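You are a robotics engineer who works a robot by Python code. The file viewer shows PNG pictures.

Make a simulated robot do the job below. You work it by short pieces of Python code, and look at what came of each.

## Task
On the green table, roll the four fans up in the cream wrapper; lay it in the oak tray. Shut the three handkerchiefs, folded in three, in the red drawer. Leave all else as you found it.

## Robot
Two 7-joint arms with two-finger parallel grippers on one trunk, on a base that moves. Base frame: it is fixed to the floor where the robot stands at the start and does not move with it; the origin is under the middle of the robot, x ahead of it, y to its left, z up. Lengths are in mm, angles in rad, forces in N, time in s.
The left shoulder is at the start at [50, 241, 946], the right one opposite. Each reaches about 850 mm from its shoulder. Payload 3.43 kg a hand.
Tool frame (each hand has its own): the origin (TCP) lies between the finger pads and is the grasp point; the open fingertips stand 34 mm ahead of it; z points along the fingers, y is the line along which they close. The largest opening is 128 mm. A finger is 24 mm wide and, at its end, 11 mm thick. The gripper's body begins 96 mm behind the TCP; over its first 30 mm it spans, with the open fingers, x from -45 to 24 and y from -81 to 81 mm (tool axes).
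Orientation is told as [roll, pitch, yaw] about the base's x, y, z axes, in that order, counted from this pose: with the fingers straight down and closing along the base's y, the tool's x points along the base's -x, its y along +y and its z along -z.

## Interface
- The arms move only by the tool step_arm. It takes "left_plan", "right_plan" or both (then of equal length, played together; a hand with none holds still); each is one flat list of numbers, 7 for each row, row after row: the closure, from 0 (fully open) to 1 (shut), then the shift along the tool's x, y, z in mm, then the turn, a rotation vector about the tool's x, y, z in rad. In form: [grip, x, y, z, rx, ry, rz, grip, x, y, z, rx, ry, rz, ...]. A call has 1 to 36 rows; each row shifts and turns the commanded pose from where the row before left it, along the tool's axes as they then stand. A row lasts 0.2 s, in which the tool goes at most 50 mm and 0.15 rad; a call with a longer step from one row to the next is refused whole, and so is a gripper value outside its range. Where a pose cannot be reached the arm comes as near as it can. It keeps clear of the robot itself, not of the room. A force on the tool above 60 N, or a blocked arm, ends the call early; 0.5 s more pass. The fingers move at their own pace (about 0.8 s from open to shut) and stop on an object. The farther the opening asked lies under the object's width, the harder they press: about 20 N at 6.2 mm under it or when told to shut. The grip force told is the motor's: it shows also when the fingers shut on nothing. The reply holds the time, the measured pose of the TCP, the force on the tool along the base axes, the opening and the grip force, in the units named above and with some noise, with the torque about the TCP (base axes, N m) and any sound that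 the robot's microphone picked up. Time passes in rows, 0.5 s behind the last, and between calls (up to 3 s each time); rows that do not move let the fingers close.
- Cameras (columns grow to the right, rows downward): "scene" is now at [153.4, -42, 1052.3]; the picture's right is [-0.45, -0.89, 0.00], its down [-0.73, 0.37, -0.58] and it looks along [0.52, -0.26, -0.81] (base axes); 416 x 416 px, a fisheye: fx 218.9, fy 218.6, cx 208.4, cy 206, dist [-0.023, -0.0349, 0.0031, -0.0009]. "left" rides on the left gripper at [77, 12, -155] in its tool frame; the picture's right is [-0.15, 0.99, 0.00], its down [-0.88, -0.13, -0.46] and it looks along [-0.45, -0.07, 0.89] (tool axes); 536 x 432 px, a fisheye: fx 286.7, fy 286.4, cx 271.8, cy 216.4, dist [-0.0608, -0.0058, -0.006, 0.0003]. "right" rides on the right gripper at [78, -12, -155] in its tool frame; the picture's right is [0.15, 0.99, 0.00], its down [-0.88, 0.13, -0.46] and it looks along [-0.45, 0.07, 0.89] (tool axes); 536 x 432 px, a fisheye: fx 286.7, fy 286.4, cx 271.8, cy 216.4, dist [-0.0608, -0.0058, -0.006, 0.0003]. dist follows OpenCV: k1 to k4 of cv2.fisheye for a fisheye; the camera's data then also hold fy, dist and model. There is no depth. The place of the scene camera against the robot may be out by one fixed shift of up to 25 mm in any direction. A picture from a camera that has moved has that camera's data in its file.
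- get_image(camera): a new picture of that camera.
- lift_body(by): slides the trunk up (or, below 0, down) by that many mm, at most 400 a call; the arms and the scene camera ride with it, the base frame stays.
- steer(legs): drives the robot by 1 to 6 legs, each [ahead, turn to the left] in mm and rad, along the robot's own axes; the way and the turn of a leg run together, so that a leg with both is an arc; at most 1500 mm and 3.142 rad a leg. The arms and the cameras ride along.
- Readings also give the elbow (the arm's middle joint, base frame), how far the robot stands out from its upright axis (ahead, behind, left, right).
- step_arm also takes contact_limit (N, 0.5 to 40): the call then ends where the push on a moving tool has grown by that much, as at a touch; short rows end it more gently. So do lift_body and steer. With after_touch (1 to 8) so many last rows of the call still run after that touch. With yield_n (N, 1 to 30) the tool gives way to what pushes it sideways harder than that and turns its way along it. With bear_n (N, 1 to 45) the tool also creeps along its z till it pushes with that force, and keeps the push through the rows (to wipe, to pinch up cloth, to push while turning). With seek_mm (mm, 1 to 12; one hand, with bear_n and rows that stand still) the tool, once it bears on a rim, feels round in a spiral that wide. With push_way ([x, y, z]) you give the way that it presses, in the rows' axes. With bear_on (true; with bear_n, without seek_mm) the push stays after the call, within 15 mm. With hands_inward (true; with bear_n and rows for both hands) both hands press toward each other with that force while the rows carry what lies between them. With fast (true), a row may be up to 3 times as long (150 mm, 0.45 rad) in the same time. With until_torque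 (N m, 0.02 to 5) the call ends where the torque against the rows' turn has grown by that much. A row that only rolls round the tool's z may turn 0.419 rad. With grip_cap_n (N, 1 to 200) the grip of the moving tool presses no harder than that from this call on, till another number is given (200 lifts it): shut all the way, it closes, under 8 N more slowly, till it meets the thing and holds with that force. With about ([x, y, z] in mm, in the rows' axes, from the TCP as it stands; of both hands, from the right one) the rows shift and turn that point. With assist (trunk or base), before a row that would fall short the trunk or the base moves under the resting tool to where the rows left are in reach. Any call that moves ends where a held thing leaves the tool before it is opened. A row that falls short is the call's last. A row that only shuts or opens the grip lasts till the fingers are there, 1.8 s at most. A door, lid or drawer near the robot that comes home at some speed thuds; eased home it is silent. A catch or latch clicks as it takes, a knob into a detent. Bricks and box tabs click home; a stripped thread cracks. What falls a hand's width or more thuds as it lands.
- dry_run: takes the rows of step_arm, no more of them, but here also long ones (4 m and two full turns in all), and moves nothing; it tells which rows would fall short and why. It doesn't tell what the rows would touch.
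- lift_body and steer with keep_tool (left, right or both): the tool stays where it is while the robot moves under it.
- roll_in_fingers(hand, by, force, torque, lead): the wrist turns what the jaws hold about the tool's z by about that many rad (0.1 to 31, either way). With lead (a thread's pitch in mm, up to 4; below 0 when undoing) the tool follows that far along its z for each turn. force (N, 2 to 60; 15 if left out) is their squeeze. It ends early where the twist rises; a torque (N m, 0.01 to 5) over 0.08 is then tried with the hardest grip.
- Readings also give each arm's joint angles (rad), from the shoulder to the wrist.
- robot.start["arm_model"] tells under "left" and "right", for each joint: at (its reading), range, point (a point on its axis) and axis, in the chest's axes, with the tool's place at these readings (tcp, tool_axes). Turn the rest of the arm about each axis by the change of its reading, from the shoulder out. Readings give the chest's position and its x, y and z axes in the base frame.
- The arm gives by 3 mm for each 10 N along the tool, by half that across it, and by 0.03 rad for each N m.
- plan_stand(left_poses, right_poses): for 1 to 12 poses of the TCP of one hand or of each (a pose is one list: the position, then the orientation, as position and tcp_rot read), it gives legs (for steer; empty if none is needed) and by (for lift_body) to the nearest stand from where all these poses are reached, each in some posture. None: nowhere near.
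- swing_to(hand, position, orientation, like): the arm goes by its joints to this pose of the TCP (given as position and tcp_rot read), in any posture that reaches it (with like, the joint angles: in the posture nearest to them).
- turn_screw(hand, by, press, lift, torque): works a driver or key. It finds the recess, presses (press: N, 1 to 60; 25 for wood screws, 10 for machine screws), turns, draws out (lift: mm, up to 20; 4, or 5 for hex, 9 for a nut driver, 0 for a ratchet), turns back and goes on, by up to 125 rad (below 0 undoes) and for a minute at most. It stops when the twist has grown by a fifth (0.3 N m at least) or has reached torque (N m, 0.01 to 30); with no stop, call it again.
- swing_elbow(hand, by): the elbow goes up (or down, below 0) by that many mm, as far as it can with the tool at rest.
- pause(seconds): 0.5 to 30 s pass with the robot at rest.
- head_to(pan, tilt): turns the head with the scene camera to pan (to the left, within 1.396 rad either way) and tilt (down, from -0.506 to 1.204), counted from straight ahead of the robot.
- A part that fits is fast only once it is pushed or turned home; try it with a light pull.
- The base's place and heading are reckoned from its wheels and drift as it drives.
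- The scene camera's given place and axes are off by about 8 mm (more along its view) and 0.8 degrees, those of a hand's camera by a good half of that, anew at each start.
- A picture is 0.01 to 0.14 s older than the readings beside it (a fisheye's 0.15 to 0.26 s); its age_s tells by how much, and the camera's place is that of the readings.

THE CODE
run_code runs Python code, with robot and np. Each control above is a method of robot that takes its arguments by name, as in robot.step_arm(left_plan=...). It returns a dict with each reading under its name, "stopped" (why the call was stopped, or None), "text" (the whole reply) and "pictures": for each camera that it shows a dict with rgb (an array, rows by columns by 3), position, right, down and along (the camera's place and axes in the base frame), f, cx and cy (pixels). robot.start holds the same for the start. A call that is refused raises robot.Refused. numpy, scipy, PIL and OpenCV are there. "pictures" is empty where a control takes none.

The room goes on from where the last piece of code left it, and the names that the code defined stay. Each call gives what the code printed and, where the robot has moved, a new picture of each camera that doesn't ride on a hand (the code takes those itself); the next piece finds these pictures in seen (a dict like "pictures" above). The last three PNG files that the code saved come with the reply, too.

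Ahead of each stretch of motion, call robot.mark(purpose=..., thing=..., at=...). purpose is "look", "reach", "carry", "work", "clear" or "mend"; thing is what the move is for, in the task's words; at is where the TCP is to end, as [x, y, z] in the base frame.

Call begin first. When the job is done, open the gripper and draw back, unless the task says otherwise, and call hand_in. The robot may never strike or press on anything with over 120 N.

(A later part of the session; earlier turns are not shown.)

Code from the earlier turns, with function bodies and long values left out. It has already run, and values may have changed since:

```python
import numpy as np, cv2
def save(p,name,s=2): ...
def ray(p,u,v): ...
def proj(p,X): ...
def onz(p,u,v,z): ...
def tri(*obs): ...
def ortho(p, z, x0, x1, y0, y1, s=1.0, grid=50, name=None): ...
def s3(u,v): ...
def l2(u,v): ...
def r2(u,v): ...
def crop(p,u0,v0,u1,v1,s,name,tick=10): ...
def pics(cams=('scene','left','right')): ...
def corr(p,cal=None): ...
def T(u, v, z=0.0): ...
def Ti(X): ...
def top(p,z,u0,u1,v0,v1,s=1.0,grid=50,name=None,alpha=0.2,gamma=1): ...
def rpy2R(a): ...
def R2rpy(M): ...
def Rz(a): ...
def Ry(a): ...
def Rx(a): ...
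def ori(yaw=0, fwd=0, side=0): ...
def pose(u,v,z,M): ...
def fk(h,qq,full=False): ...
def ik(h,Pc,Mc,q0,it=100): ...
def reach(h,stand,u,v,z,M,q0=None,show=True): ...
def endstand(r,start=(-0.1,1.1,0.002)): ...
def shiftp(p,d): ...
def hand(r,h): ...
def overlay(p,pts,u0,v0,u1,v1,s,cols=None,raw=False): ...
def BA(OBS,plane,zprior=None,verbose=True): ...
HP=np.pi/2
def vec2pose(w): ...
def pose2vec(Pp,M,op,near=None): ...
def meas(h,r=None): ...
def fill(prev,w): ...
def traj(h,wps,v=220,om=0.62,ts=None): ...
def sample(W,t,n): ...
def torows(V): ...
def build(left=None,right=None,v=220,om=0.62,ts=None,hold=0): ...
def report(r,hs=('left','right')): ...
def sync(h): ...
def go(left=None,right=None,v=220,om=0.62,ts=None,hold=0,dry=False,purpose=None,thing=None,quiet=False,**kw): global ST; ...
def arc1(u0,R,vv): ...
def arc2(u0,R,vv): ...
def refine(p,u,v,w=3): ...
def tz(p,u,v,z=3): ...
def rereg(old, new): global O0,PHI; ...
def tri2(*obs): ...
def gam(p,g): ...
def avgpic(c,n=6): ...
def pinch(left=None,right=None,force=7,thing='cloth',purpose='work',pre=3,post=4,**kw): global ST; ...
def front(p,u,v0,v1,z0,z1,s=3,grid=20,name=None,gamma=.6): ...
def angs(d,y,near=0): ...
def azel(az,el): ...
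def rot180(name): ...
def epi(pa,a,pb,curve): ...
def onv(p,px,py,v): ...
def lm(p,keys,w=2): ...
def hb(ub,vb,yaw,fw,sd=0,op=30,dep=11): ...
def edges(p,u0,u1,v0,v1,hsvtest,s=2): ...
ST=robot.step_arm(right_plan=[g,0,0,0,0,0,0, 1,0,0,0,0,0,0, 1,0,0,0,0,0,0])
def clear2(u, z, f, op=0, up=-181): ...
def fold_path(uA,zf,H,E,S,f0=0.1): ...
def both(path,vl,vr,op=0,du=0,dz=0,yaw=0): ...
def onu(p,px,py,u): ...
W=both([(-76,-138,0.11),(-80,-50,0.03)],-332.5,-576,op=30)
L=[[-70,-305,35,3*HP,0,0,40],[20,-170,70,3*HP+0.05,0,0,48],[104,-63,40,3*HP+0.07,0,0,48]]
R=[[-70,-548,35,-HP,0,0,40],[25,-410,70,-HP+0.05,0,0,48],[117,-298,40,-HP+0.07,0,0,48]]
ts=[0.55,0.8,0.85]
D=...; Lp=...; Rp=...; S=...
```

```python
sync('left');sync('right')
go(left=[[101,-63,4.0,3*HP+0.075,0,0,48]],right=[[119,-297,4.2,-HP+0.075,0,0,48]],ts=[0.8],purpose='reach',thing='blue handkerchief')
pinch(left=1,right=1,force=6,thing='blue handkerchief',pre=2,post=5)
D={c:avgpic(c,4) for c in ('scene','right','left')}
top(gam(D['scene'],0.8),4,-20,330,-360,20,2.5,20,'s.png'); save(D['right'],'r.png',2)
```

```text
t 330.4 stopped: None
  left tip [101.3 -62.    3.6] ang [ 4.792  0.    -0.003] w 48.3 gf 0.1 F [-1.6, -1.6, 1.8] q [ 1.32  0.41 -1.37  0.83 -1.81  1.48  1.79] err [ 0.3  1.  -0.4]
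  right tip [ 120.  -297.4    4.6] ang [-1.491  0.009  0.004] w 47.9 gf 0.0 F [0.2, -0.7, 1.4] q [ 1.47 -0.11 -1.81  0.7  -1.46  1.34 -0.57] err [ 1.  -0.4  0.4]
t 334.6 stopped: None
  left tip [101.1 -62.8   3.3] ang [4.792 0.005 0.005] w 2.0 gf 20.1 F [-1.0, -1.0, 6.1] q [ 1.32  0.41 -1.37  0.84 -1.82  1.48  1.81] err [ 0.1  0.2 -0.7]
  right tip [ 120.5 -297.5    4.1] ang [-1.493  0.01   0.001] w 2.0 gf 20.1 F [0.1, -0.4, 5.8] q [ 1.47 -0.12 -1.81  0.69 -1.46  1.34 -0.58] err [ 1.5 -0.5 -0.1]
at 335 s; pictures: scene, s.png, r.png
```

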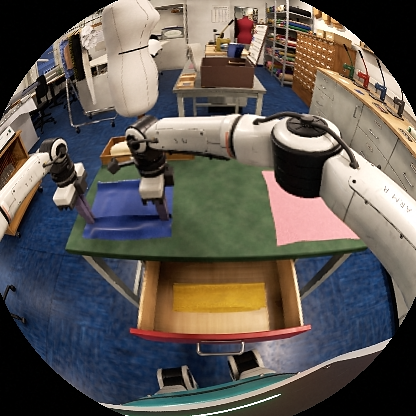

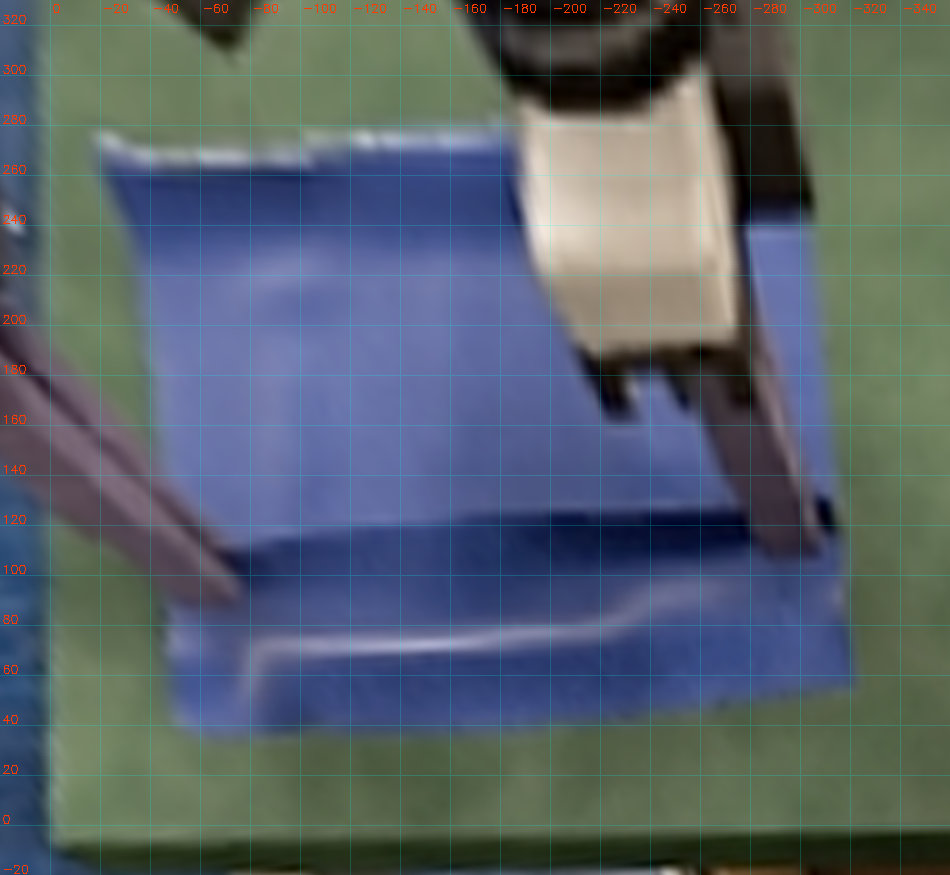

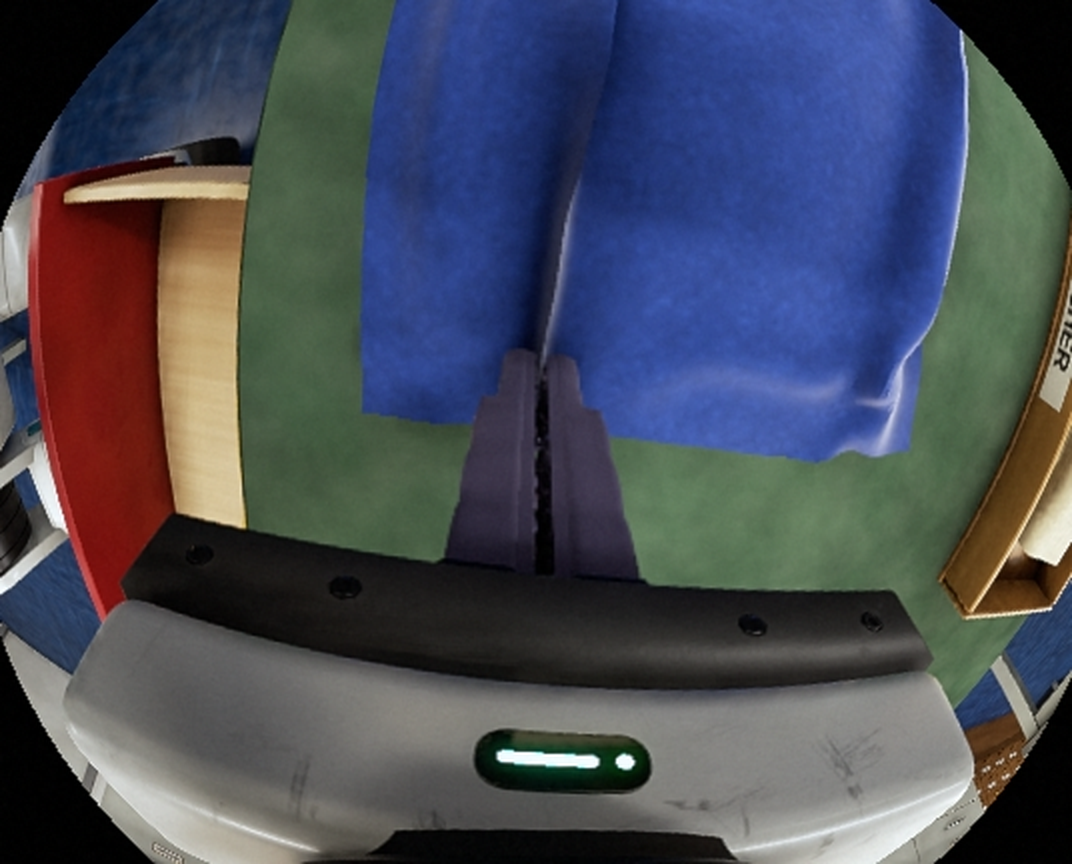

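```python
L=[[100,-66,100,3*HP+0.07,0,0,0],[92,-110,190,3*HP+0.05,0,0,0],[70,-250,205,3*HP+0.02,-0.03,0,0],[25,-333,198,3*HP,-0.06,0,0]]
R=[[116,-302,100,-HP+0.07,0,0,0],[103,-347,190,-HP+0.05,0,0,0],[74,-487,205,-HP+0.02,-0.03,0,0],[25,-570,198,-HP,-0.06,0,0]]
ts=[0.8,0.7,0.8,0.9]
if go(left=L,right=R,ts=ts,dry=True):
    go(left=L,right=R,ts=ts,hold=1,purpose='carry',thing='blue handkerchief')
    D={c:avgpic(c,2) for c in ('scene','right','left')}
    S,Lp,Rp=D['scene'],D['left'],D['right']
    crop(gam(S,0.7),120,130,330,290,5,'s.png'); save(gam(Rp,0.7),'r.png',2); save(gam(Lp,0.7),'l.png',2)
```

```text
16 rows; every row is in reach
t 338.4 stopped: None
  left tip [  25.  -331.9  196.1] ang [ 4.712 -0.063 -0.004] w 2.0 gf 20.5 F [-1.5, 0.2, 2.3] q [ 1.7   0.14 -1.45  1.31 -1.42  1.77  2.5 ] err [-0.   1.1 -1.9]
  right tip [  24.8 -569.7  195.3] ang [-1.567 -0.061 -0.003] w 2.0 gf 19.9 F [0.0, 0.2, -0.5] q [ 1.89  0.9  -1.67  1.9  -1.27  1.68 -0.3 ] err [-0.2  0.3 -2.7]
at 339 s; pictures: scene, s.png, r.png, l.png
```

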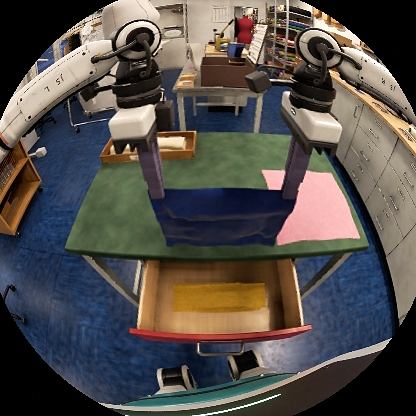

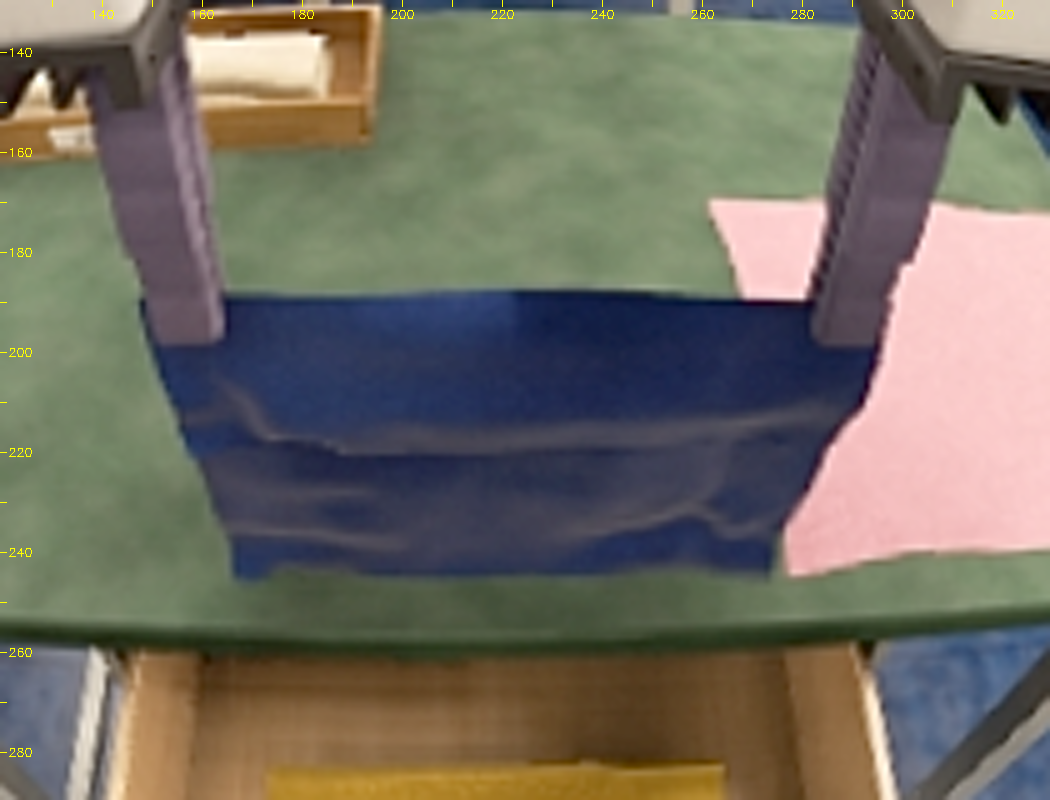

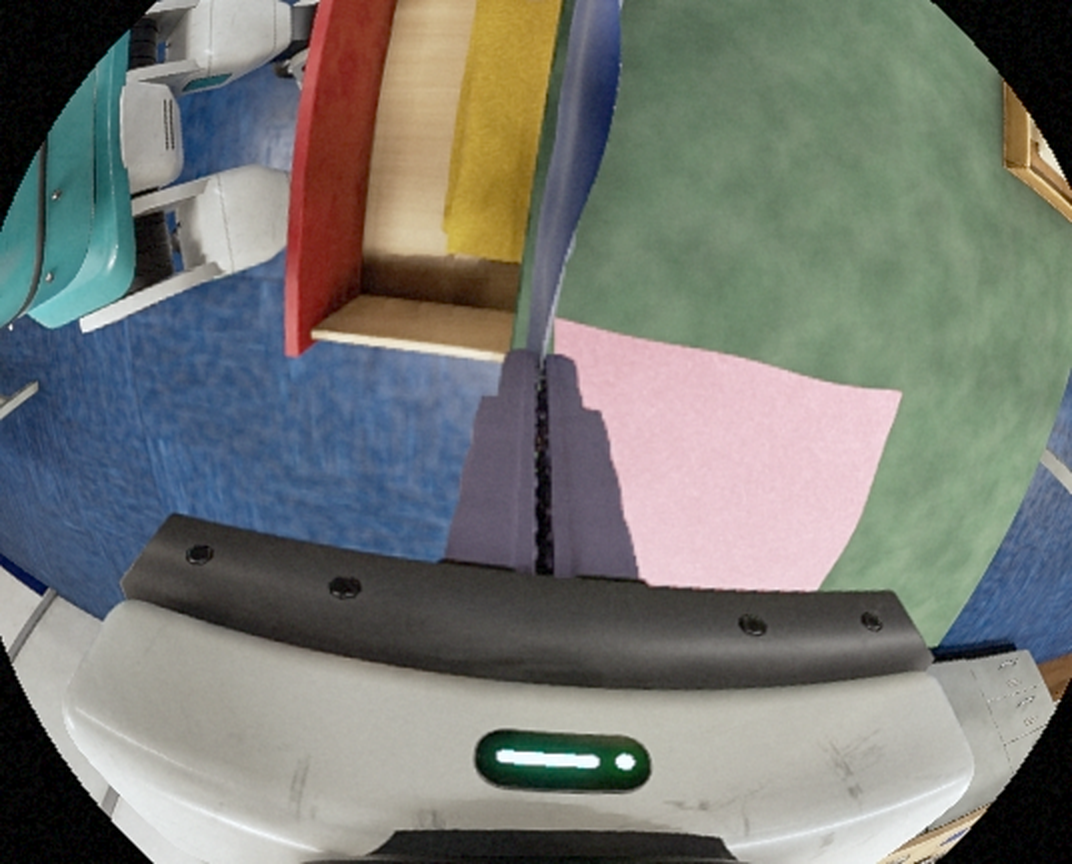

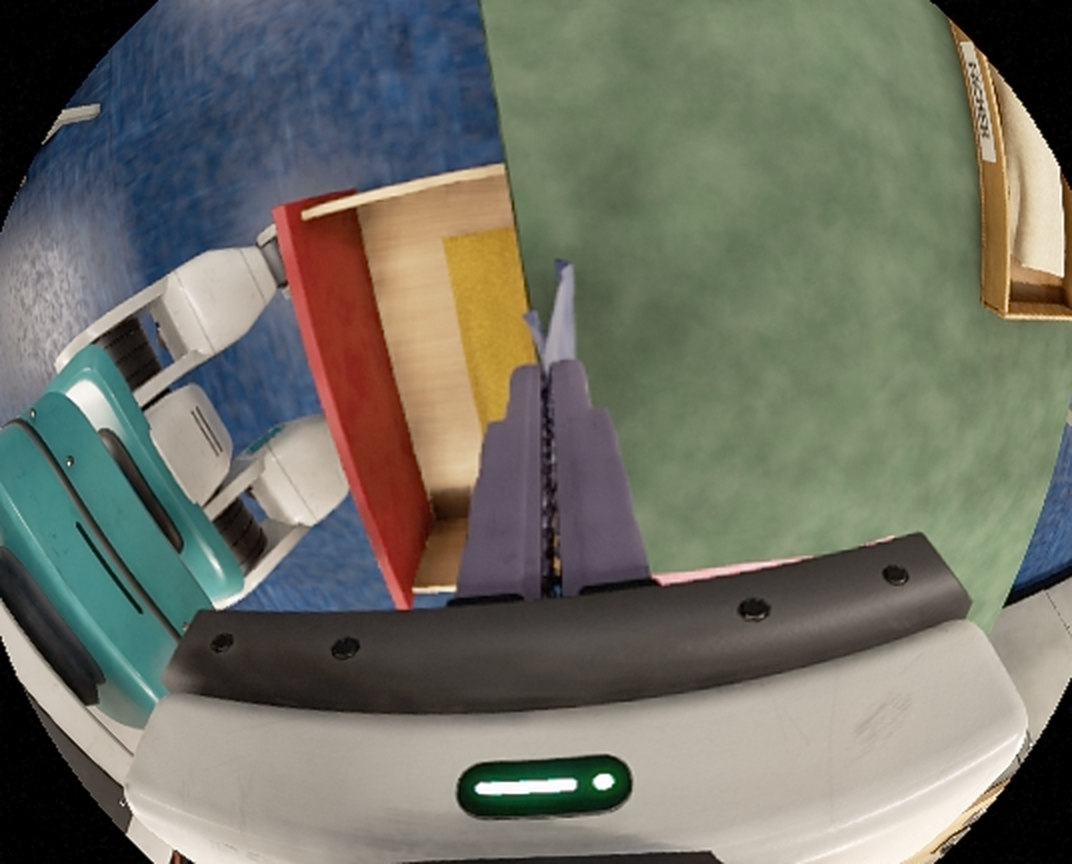

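```python
D={c:avgpic(c,4) for c in ('scene','right','left')}
S,Lp,Rp=D['scene'],D['left'],D['right']
print('E left',tri2((S,166.5,245.5),(Lp,278,130)),'S left',tri2((S,157,221),(Lp,262,156)))
front(S,25,-620,-280,0,240,3,20,'f.png',0.55)
crop(gam(Lp,0.8),245,110,300,200,9,'l.png')
print('yellow',tri2((S,173,283),(Lp,257,113)),tri2((S,173,310.5),(Lp,221.5,119)))
```

```text
E left (array([  22. , -316.8,   12.1]), [0.9, 0.9]) S left (array([  11.5, -318.5,  128.1]), [1.3, 1.3])
yellow (array([ -20.3, -310.2, -145.4]), [2.7, 2.7]) (array([ -98.6, -312.9, -180. ]), [0.6, 0.6])
at 339 s; pictures: f.png, l.png
```

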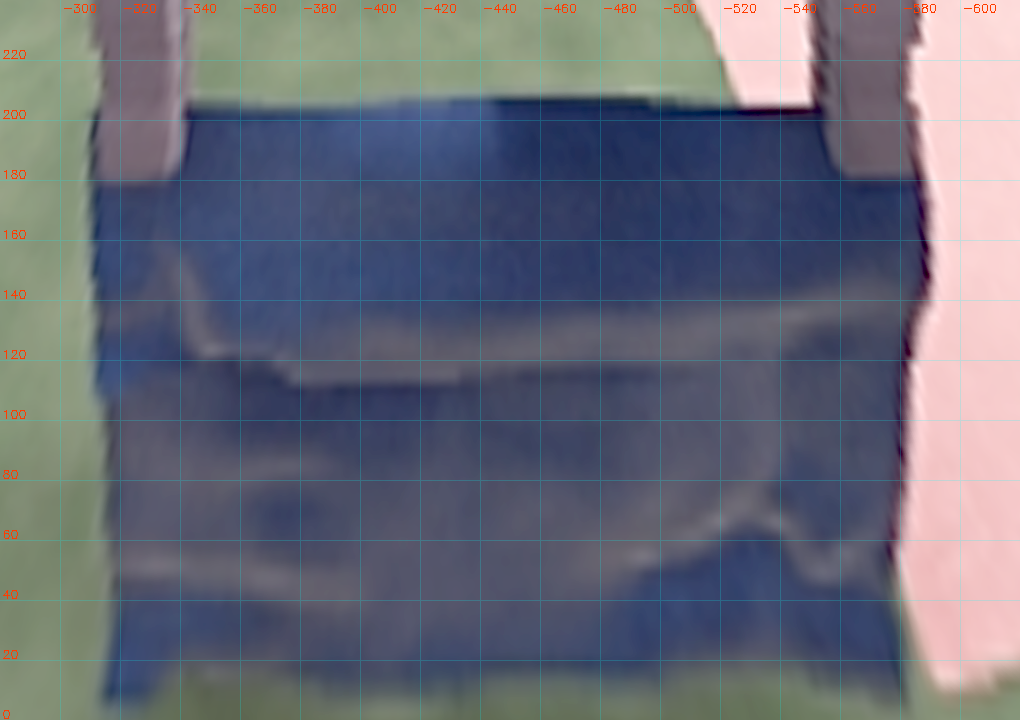

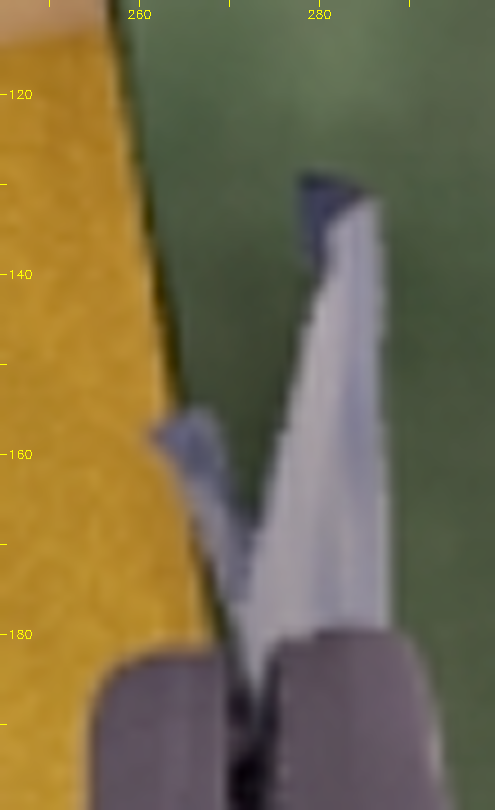

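```python
sync('left');sync('right')
p0=[(-50,165,-0.06),(-92,90,-0.02)]
p1=[(-95,40,0.04),(-79,13,0.12),(-49,-18,0.28),(-27,-46,0.42),(-11,-72,0.5),(0,-89,0.5)]
for p in p1: print(p,clear2(*p,up=-180))
W=both(p0+p1,-333,-570); ts=[0.8,0.8,0.7,0.45,0.45,0.45,0.4,0.4]
if go(**W,ts=ts,dry=True):
    go(**W,ts=ts,purpose='work',thing='blue handkerchief')
    D={c:avgpic(c,4) for c in ('scene','right','left')}
    S,Lp,Rp=D['scene'],D['left'],D['right']
    crop(gam(S,0.6),130,240,320,340,5,'s.png'); save(gam(Rp,0.6),'r.png',2); save(gam(Lp,0.6),'l.png',2)
```

```text
(-95, 40, 0.04) (np.float64(91.6), np.float64(102.2))
(-79, 13, 0.12) (np.float64(68.9), np.float64(99.2))
(-49, -18, 0.28) (np.float64(38.5), np.float64(112.0))
(-27, -46, 0.42) (np.float64(21.7), np.float64(76.3))
(-11, -72, 0.5) (np.float64(16.0), np.float64(50.1))
(0, -89, 0.5) (np.float64(11.6), np.float64(49.7))
23 rows; every row is in reach
t 344.5 stopped: None
  left tip [   0.7 -333.1  -89. ] ang [ 4.712  0.503 -0.003] w 2.0 gf 20.1 F [-2.3, -0.3, 2.4] q [ 0.98  0.38 -1.68  1.83 -2.69  1.29  2.95] err [ 0.7 -0.1 -0. ]
  right tip [   0.4 -569.6  -89.1] ang [-1.576  0.499  0.003] w 2.0 gf 19.9 F [-0.8, 1.4, 1.5] q [ 1.29  0.78 -2.17  2.2  -2.76  1.32  0.53] err [ 0.4  0.4 -0.1]
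at 345 s; pictures: scene, s.png, r.png, l.png
```

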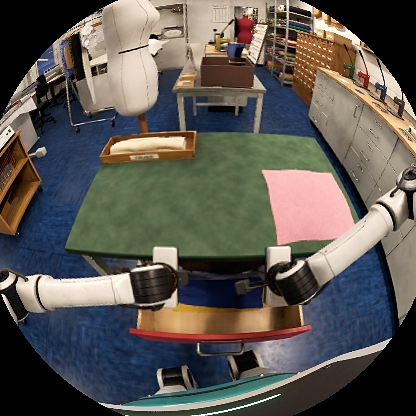

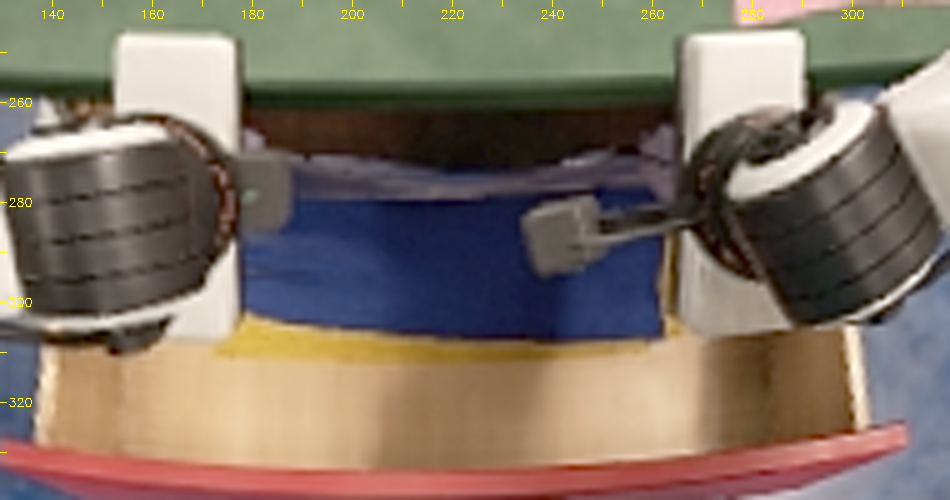

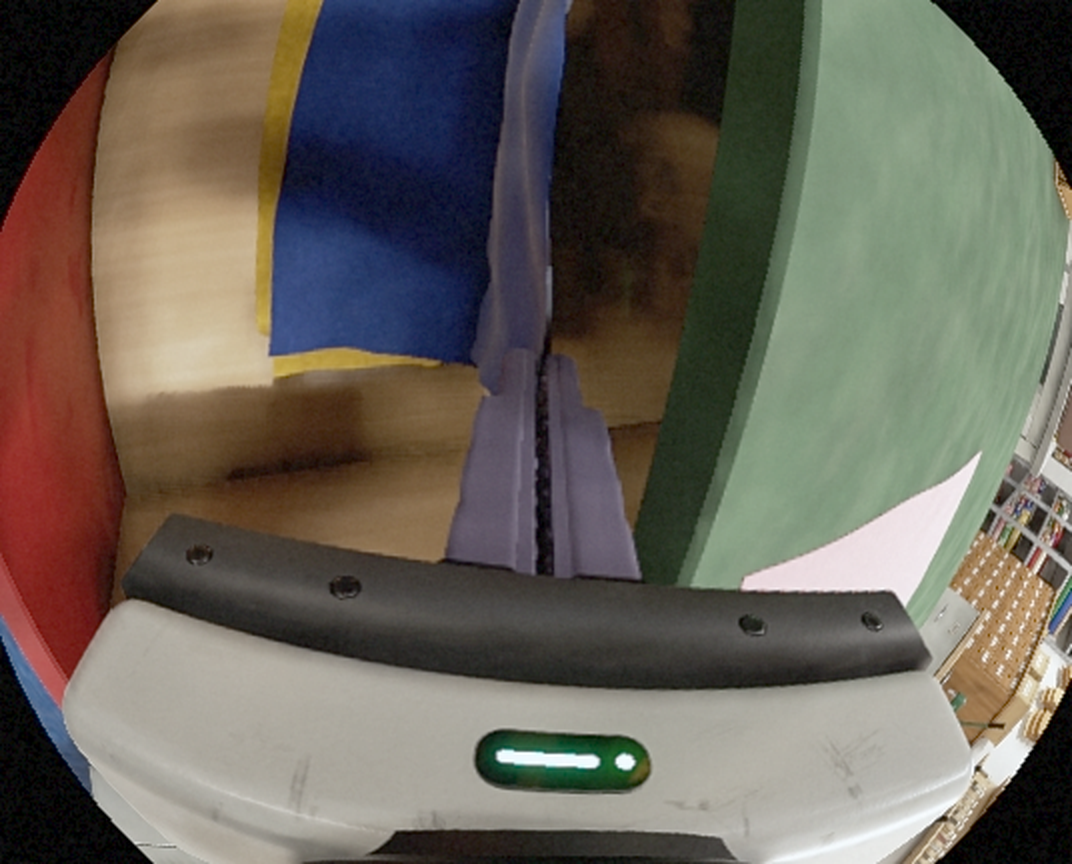

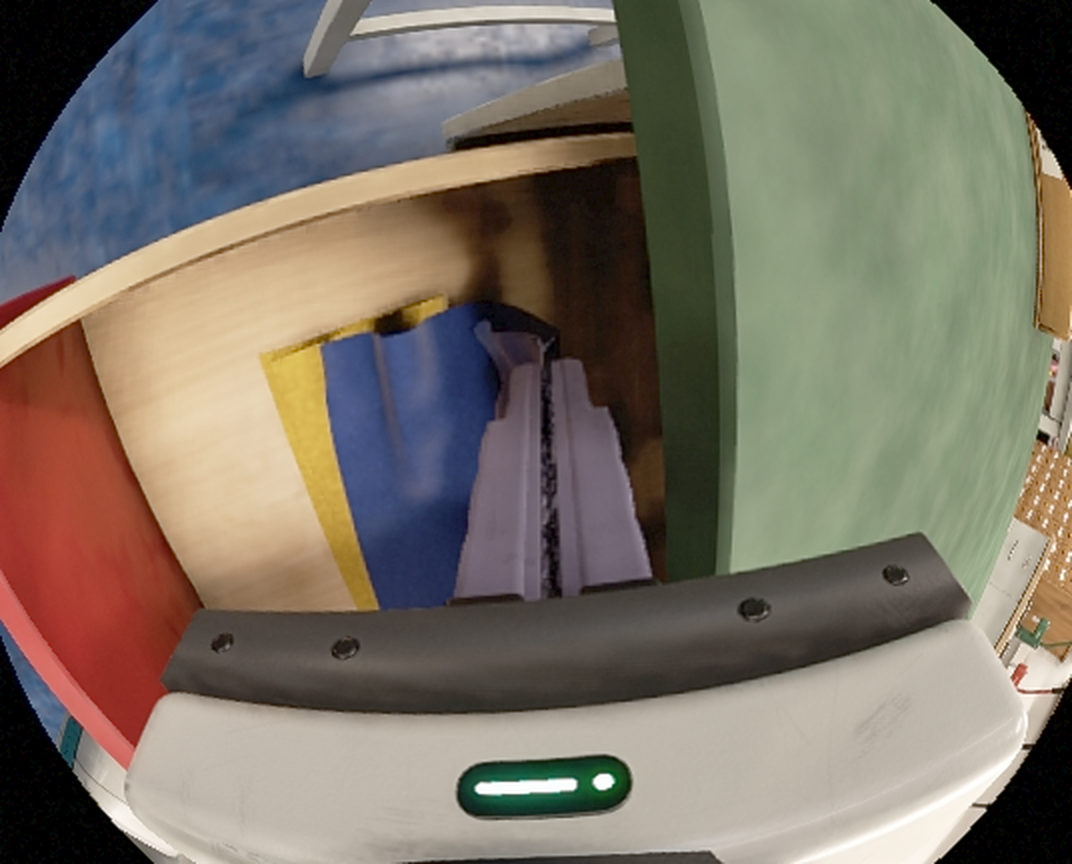

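```python
for z in(-172,-164):
    print(z,'L',[tz(Lp,*a,z).round(0).tolist() for a in[(161,172),(170,230),(187,302)]],'R',[tz(Rp,*a,z).round(0).tolist() for a in[(135,177),(143,90),(161,2)]])
print('corner R',tri2((Rp,135,177),(S,262.5,307.5)),'corner L',tri2((Lp,161,172),(S,177.5,301.5)))
print('S corner L',[(v,onv(Lp,238,164,v)) for v in(-316,-320)],'S corner R',[(v,onv(Rp,240,186,v)) for v in(-583,-587)])
```

```text
-172 L [[-65.0, -313.0, -172.0], [-72.0, -369.0, -172.0], [-83.0, -459.0, -172.0]] R [[-90.0, -583.0, -172.0], [-84.0, -505.0, -172.0], [-81.0, -422.0, -172.0]]
-164 L [[-65.0, -311.0, -164.0], [-73.0, -366.0, -164.0], [-83.0, -452.0, -164.0]] R [[-90.0, -580.0, -164.0], [-85.0, -504.0, -164.0], [-81.0, -424.0, -164.0]]
corner R (array([ -90.3, -581.6, -171. ]), [0.7, 0.7]) corner L (array([ -62.1, -320.8, -204.2]), [0.9, 0.9])
S corner L [(-316, array([  -5., -316., -134.])), (-320, array([  -0., -320., -147.]))] S corner R [(-583, array([  -3., -583., -131.])), (-587, array([   1., -587., -141.]))]
at 345 s; pictures: none, as the robot has not moved
```

```python
p2=[(-4,-108,0.5),(-18,-112,0.48),(-38,-118,0.42),(-54,-127,0.33),(-65,-137,0.26),(-71,-146,0.2)]
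for p in p2: print(p,clear2(*p,up=-180))
W=both(p2,-333,-570); ts=[0.45,0.35,0.35,0.35,0.35,0.35]
for k in range(6): W['left'][k][0]+=k*0.5; W['right'][k][0]-=k*0.4
if go(**W,ts=ts,dry=True):
    go(**W,ts=ts,purpose='work',thing='blue handkerchief')
    D={c:avgpic(c,4) for c in ('scene','right','left')}
    S,Lp,Rp=D['scene'],D['left'],D['right']
    crop(gam(S,0.6),130,240,320,340,5,'s.png'); save(gam(Rp,0.6),'r.png',2); save(gam(Lp,0.6),'l.png',2)
```

```text
(-4, -108, 0.5) (np.float64(23.8), np.float64(37.1))
(-18, -112, 0.48) (np.float64(35.9), np.float64(25.8))
(-38, -118, 0.42) (np.float64(34.8), np.float64(13.6))
(-54, -127, 0.33) (np.float64(27.4), np.float64(7.5))
(-65, -137, 0.26) (np.float64(21.8), np.float64(3.3))
(-71, -146, 0.2) (np.float64(18.4), np.float64(3.2))
11 rows; every row is in reach
t 347.1 stopped: None
  left tip [ -68.  -333.3 -146. ] ang [4.713 0.201 0.   ] w 2.0 gf 19.6 F [-1.2, 0.3, 2.9] q [ 0.93  0.35 -1.68  1.73 -2.42  1.3   2.84] err [ 0.5 -0.3 -0. ]
  right tip [ -72.4 -569.1 -146.3] ang [-1.578  0.202  0.002] w 2.0 gf 19.8 F [0.8, -0.4, 1.8] q [ 1.22  0.75 -2.17  2.12 -2.53  1.13  0.45] err [ 0.6  0.9 -0.3]
at 347 s; pictures: scene, s.png, r.png, l.png
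```

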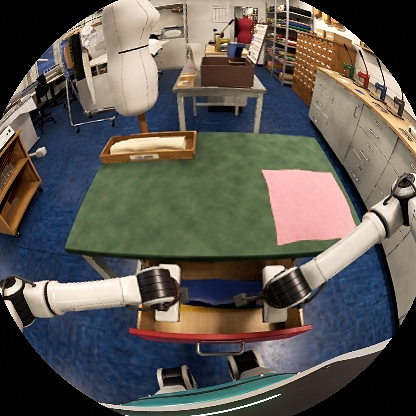

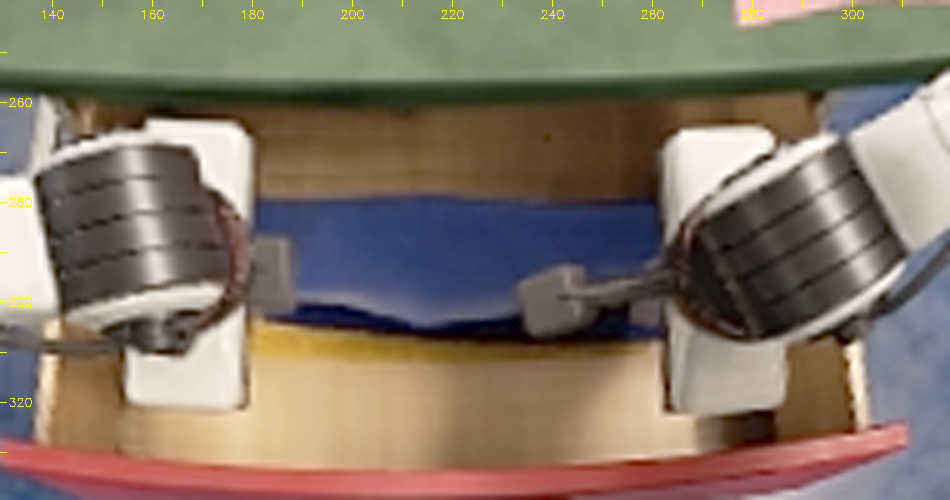

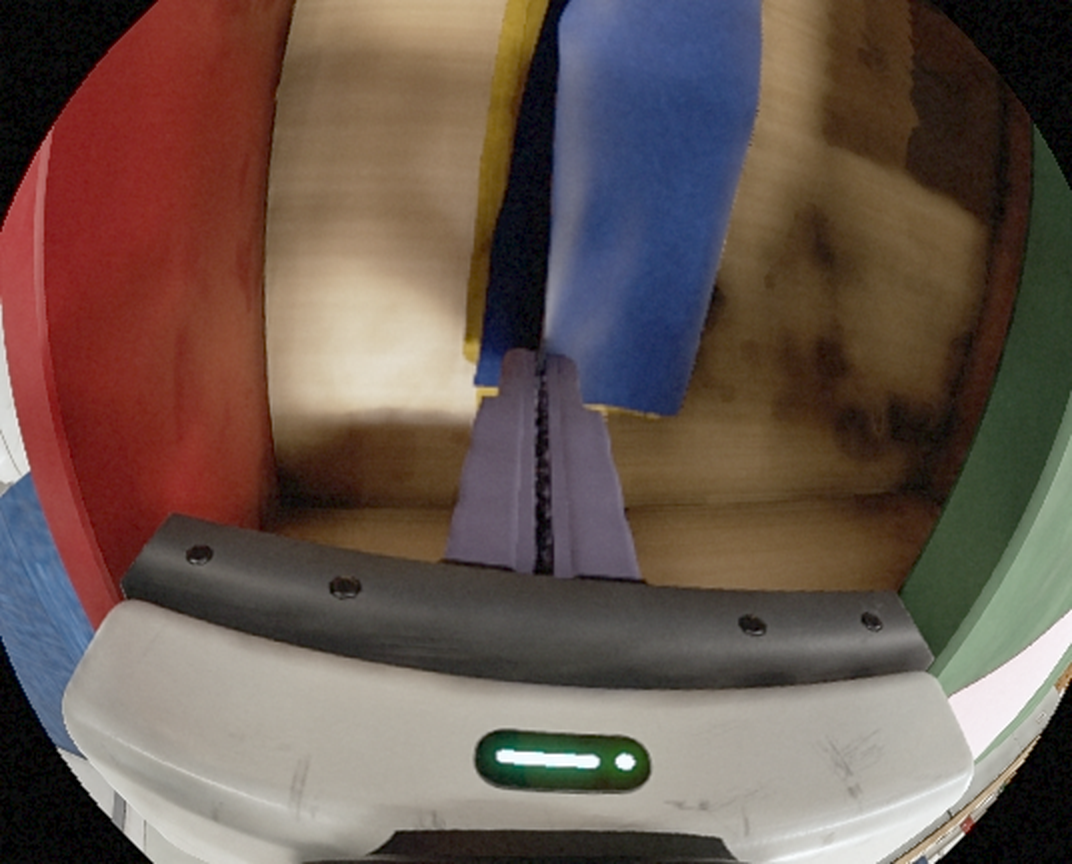

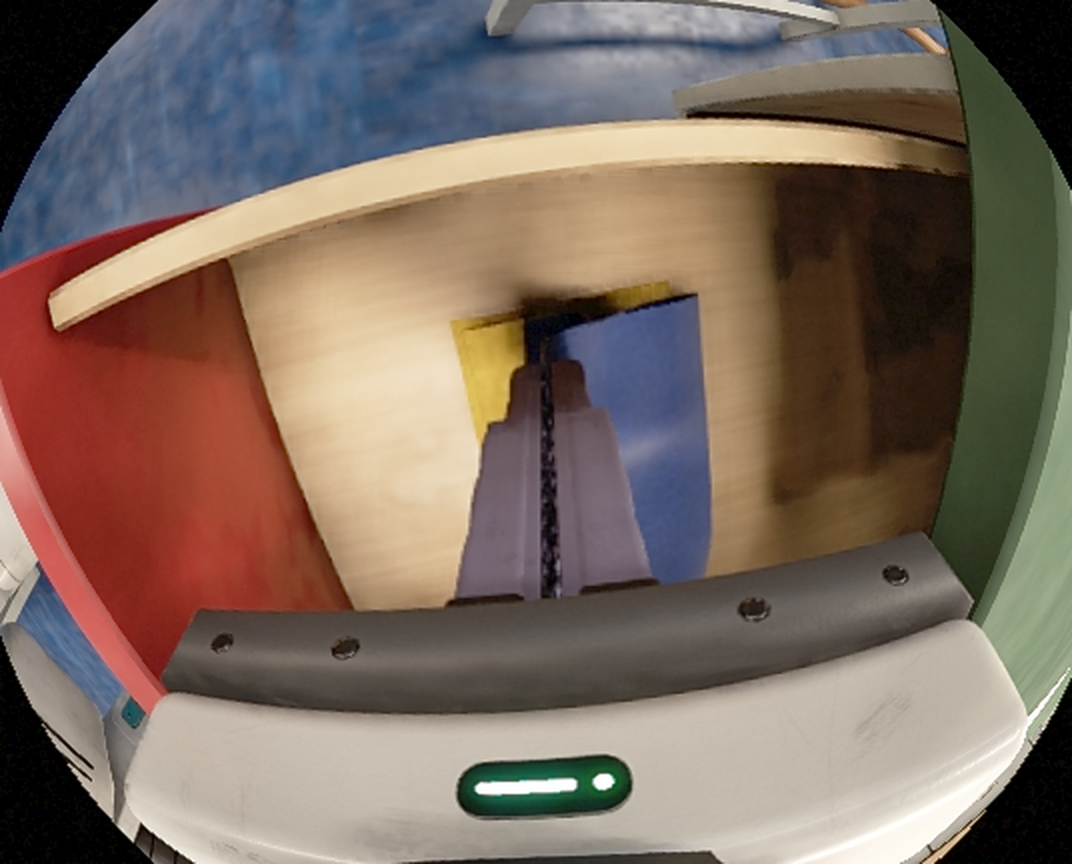

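```python
W=both([(-70,-145,0.17)],-333,-570,op=22,du=-2)
go(**W,ts=[0.2],purpose='clear',thing='blue handkerchief',quiet=True)
W=both([(-73,-125,0.1),(-78,-40,0.03)],-333,-570,op=30,du=-2)
go(**W,ts=[0.45,0.6],purpose='clear',thing='blue handkerchief')
D={c:avgpic(c,4) for c in ('scene','right','left')}
S,Lp,Rp=D['scene'],D['left'],D['right']
crop(gam(S,0.6),130,240,320,340,5,'s.png'); top(gam(Rp,0.55),-155,-150,60,-660,-400,4,20,'r.png'); top(gam(Lp,0.55),-155,-150,60,-500,-250,4,20,'l.png')
```

```text
t 349.7 stopped: None
  left tip [ -76.  -332.9  -39.5] ang [ 4.713  0.031 -0.002] w 30.3 gf 0.0 F [-0.2, -0.2, 0.1] q [ 1.11  0.35 -1.52  1.83 -2.05  1.56  2.78] err [-0.   0.1  0.5]
  right tip [ -80.1 -569.2  -39.9] ang [-1.574  0.033  0.003] w 29.2 gf 0.1 F [0.6, -0.2, -2.2] q [ 1.52  0.88 -2.08  2.29 -2.01  1.19  0.2 ] err [-0.1  0.8  0.1]
at 350 s; pictures: scene, s.png, r.png, l.png
```

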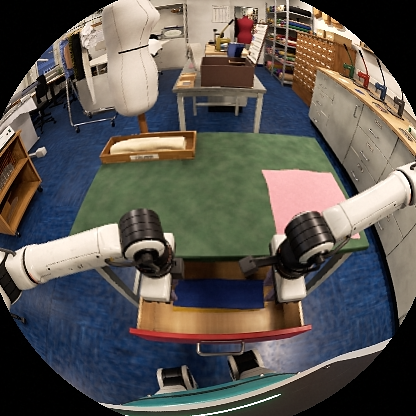

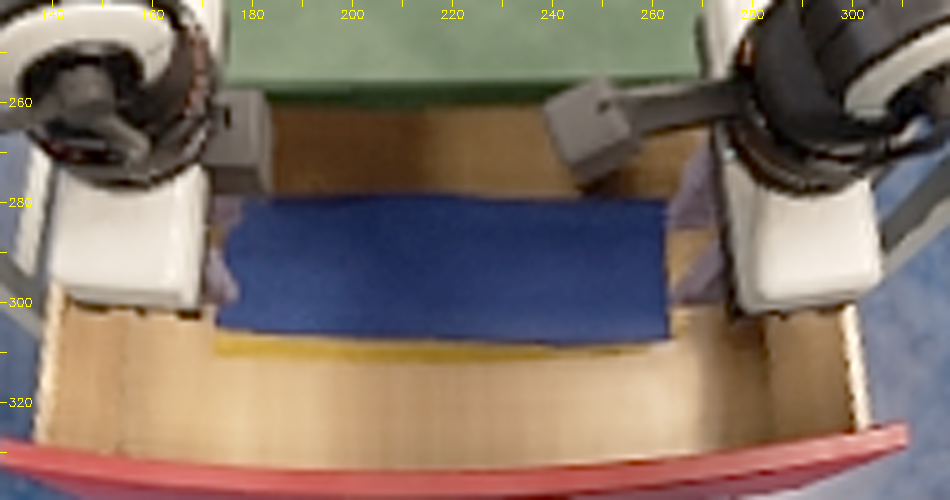

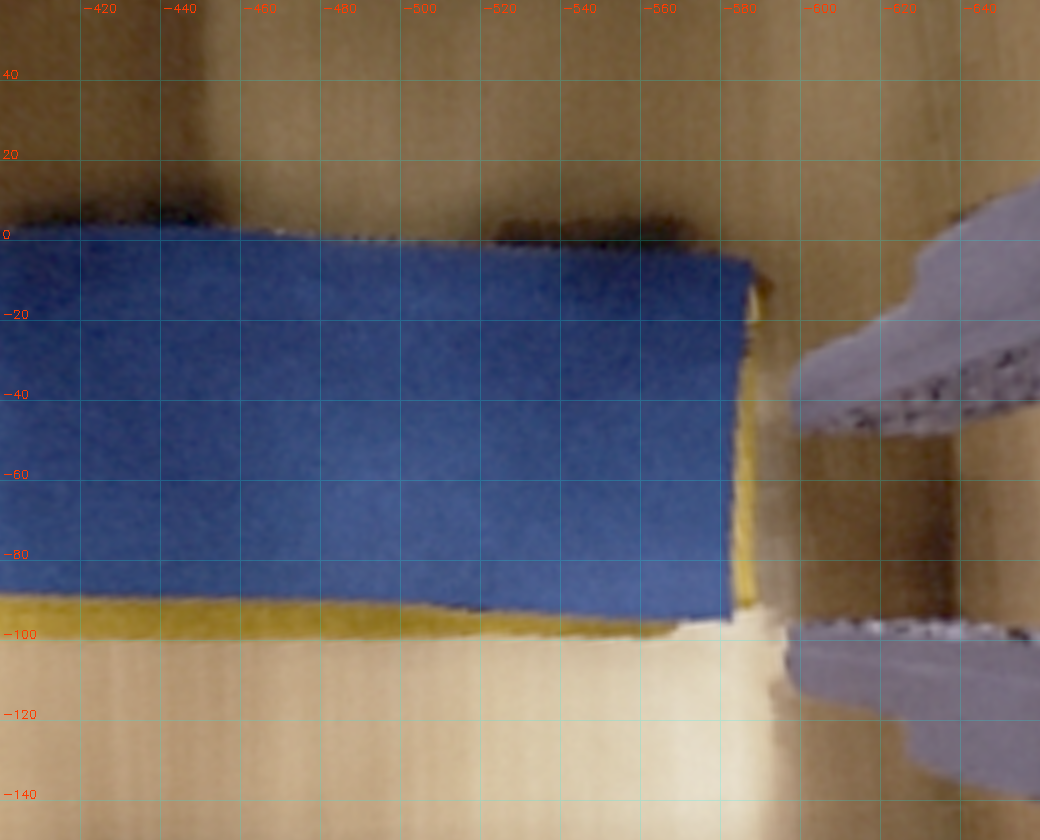

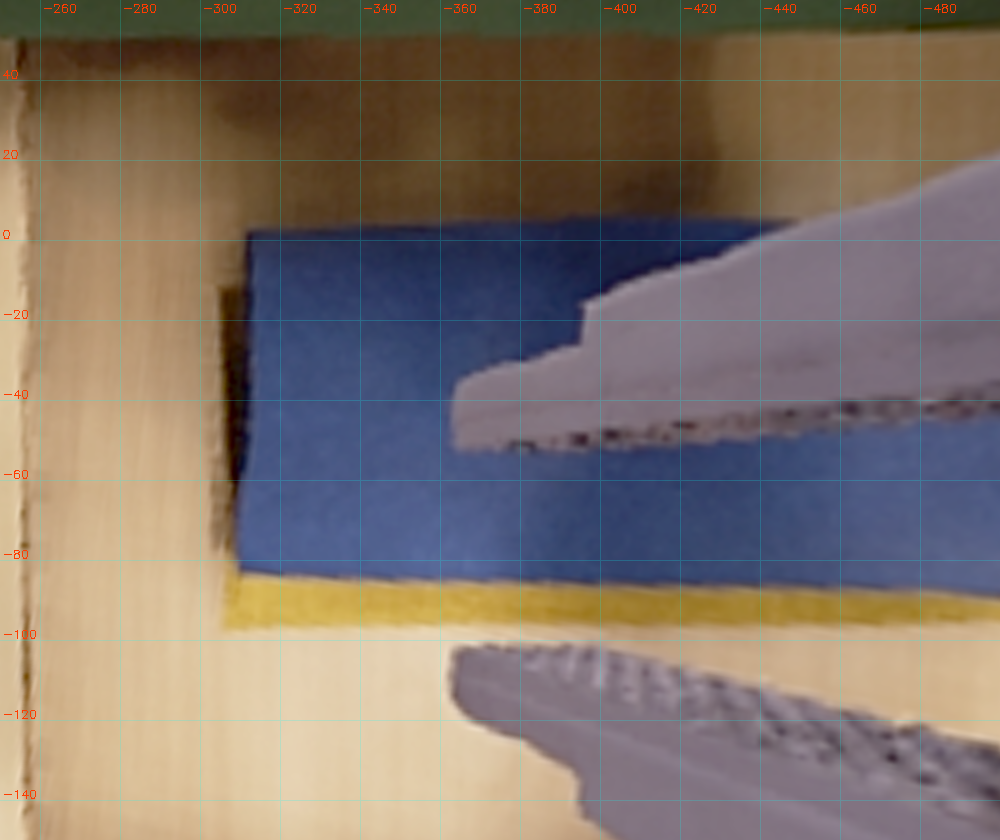

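```python
b=Ti(np.array(ST['chest position']));print(b)
for du in (0,15,30):
  for hd in (-0.24,-0.28,-0.32):
    st=(b[0]+du,b[1],hd,1147)
    a=reach('left',st,114,-620,3,ori(3*HP,0,0),show=False); c=reach('right',st,121,-862,3,ori(-HP,0,0),show=False)
    print(du,hd,'L err %.1f %.3f'%a[1:],a[0].round(2),'R err %.1f %.3f'%c[1:],c[0].round(2))
Sx=avgpic('scene',6)
print(ST['text'][-300:])
```

```text
[-429.17952843 -458.79616147  369.67602711]
0 -0.24 L err 0.0 0.000 [ 1.43 -0.2  -1.93  0.58 -1.36  1.28  2.59] R err 0.0 0.000 [ 1.41  0.32 -1.77  0.59 -1.44  1.3  -1.54]
0 -0.28 L err 0.0 0.000 [ 1.45 -0.11 -1.93  0.7  -1.37  1.26  2.65] R err 0.0 0.000 [ 1.39  0.2  -1.76  0.43 -1.44  1.32 -1.62]
0 -0.32 L err 0.0 0.000 [ 1.47 -0.03 -1.94  0.8  -1.38  1.24  2.71] R err 1.7 0.004 [ 1.37  0.01 -1.74  0.13 -1.42  1.34 -1.77]
15 -0.24 L err 0.0 0.000 [ 1.46 -0.16 -1.94  0.72 -1.37  1.26  2.68] R err 0.0 0.000 [ 1.42  0.41 -1.79  0.76 -1.46  1.28 -1.46]
15 -0.28 L err 0.0 0.000 [ 1.47 -0.08 -1.95  0.81 -1.38  1.24  2.73] R err 0.0 0.000 [ 1.41  0.31 -1.78  0.65 -1.46  1.3  -1.51]
15 -0.32 L err 0.0 0.000 [ 1.49 -0.01 -1.95  0.9  -1.39  1.23  2.78] R err 0.0 0.000 [ 1.4   0.21 -1.77  0.52 -1.45  1.31 -1.58]
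30 -0.24 L err 0.0 0.000 [ 1.48 -0.13 -1.95  0.83 -1.39  1.24  2.75] R err 0.0 0.000 [ 1.44  0.48 -1.8   0.9  -1.48  1.27 -1.39]
30 -0.28 L err 0.0 0.000 [ 1.49 -0.05 -1.96  0.91 -1.4   1.22  2.8 ] R err 0.0 0.000 [ 1.43  0.39 -1.79  0.81 -1.47  1.28 -1.43]
30 -0.32 L err 0.0 0.000 [ 1.5   0.01 -1.96  0.99 -1.41  1.21  2.85] R err 0.0 0.000 [ 1.42  0.3  -1.78  0.71 -1.47  1.29 -1.48]
: [2.967, -3.316]
trunk travel left (down, up): [-318.0, 83.0]
robot x, y, heading: [-7.4, -122.0, 0.116]
stands out: [440.0, 280.0, 380.0, 540.0]
chest position: [-6.6, -118.1, 1146.8]
chest axes: [[0.9936, 0.1128, 0.0001], [-0.1128, 0.9936, 0.0], [-0.0001, 0.0, 1.0]]
head pan, tilt: [-0.25, 0.852]
at 350 s; pictures: none, as the robot has not moved
```

```python
dth=-0.508
def pre(u,v):
    r=Rz(-dth)[:2,:2]@(np.array([u,v])-b[:2]); return b[:2]+r
pl,pr=pre(106,-618),pre(113,-860); print(pl,pr)
L=[[-62,-333,45,3*HP+0.1,0.02,0,40],[*pl,60,3*HP-dth,0,0,48]]
R=[[-55,-567,45,-HP+0.1,0.02,0,40],[*pr,60,-HP-dth,0,0,48]]
if go(left=L,right=R,ts=[0.55,1.4],dry=True):
    go(left=L,right=R,ts=[0.55,1.4],purpose='reach',thing='pink handkerchief')
    robot.mark(purpose='reach',thing='pink handkerchief',at=[float(x) for x in T(113,-860,60)])
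    ST=robot.steer(legs=[[0,dth]]); sync('left');sync('right'); report(ST)
    D={c:avgpic(c,5) for c in ('scene','right','left')}
    S,Lp,Rp=D['scene'],D['left'],D['right']
    save(S,'s.png',2); top(Rp,4,-20,360,-940,-660,2.5,20,'r.png'); top(Lp,4,-20,360,-780,-500,2.5,20,'l.png')
    print(ST['text'][-300:])
```

```text
[ 115.85870383 -337.56780165] [ 239.69098705 -545.60281224]
12 rows; every row is in reach
t 352.5 stopped: None
  left tip [ 116.7 -337.8   60.8] ang [ 5.217 -0.004 -0.002] w 47.9 gf 0.1 F [-5.1, -0.5, 1.0] q [ 1.39 -0.1  -1.32  0.81 -1.88  1.63  2.68] err [ 0.8 -0.2  0.8]
  right tip [ 239.4 -546.3   60.1] ang [-1.067 -0.007  0.004] w 47.9 gf 0.1 F [-2.1, -0.6, -0.6] q [ 1.6   0.42 -1.82  0.82 -1.38  1.42 -1.44] err [-0.3 -0.7  0.1]
t 354.4 stopped: None
  left tip [ 105.4 -624.5   60.3] ang [ 4.697 -0.004  0.   ] w 47.9 gf 0.2 F [-1.5, 1.5, 2.1] q [ 1.39 -0.09 -1.33  0.82 -1.88  1.63  2.69] err [0. 0. 0.]
  right tip [ 108.7 -866.8   59.9] ang [-1.587  0.     0.005] w 47.9 gf 0.0 F [-0.7, -0.4, -0.7] q [ 1.6   0.43 -1.82  0.82 -1.39  1.42 -1.43] err [0. 0. 0.]
, 1150.0]
trunk travel left (down, up): [-318.0, 83.0]
robot x, y, heading: [-4.5, -117.9, -0.401]
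stands out: [690.0, 280.0, 300.0, 420.0]
chest position: [-5.5, -117.8, 1146.9]
chest axes: [[0.9183, -0.3959, -0.0001], [0.3959, 0.9183, -0.0003], [0.0002, 0.0003, 1.0]]
head pan, tilt: [-0.25, 0.852]
at 354 s; pictures: scene, s.png, r.png, l.png
```

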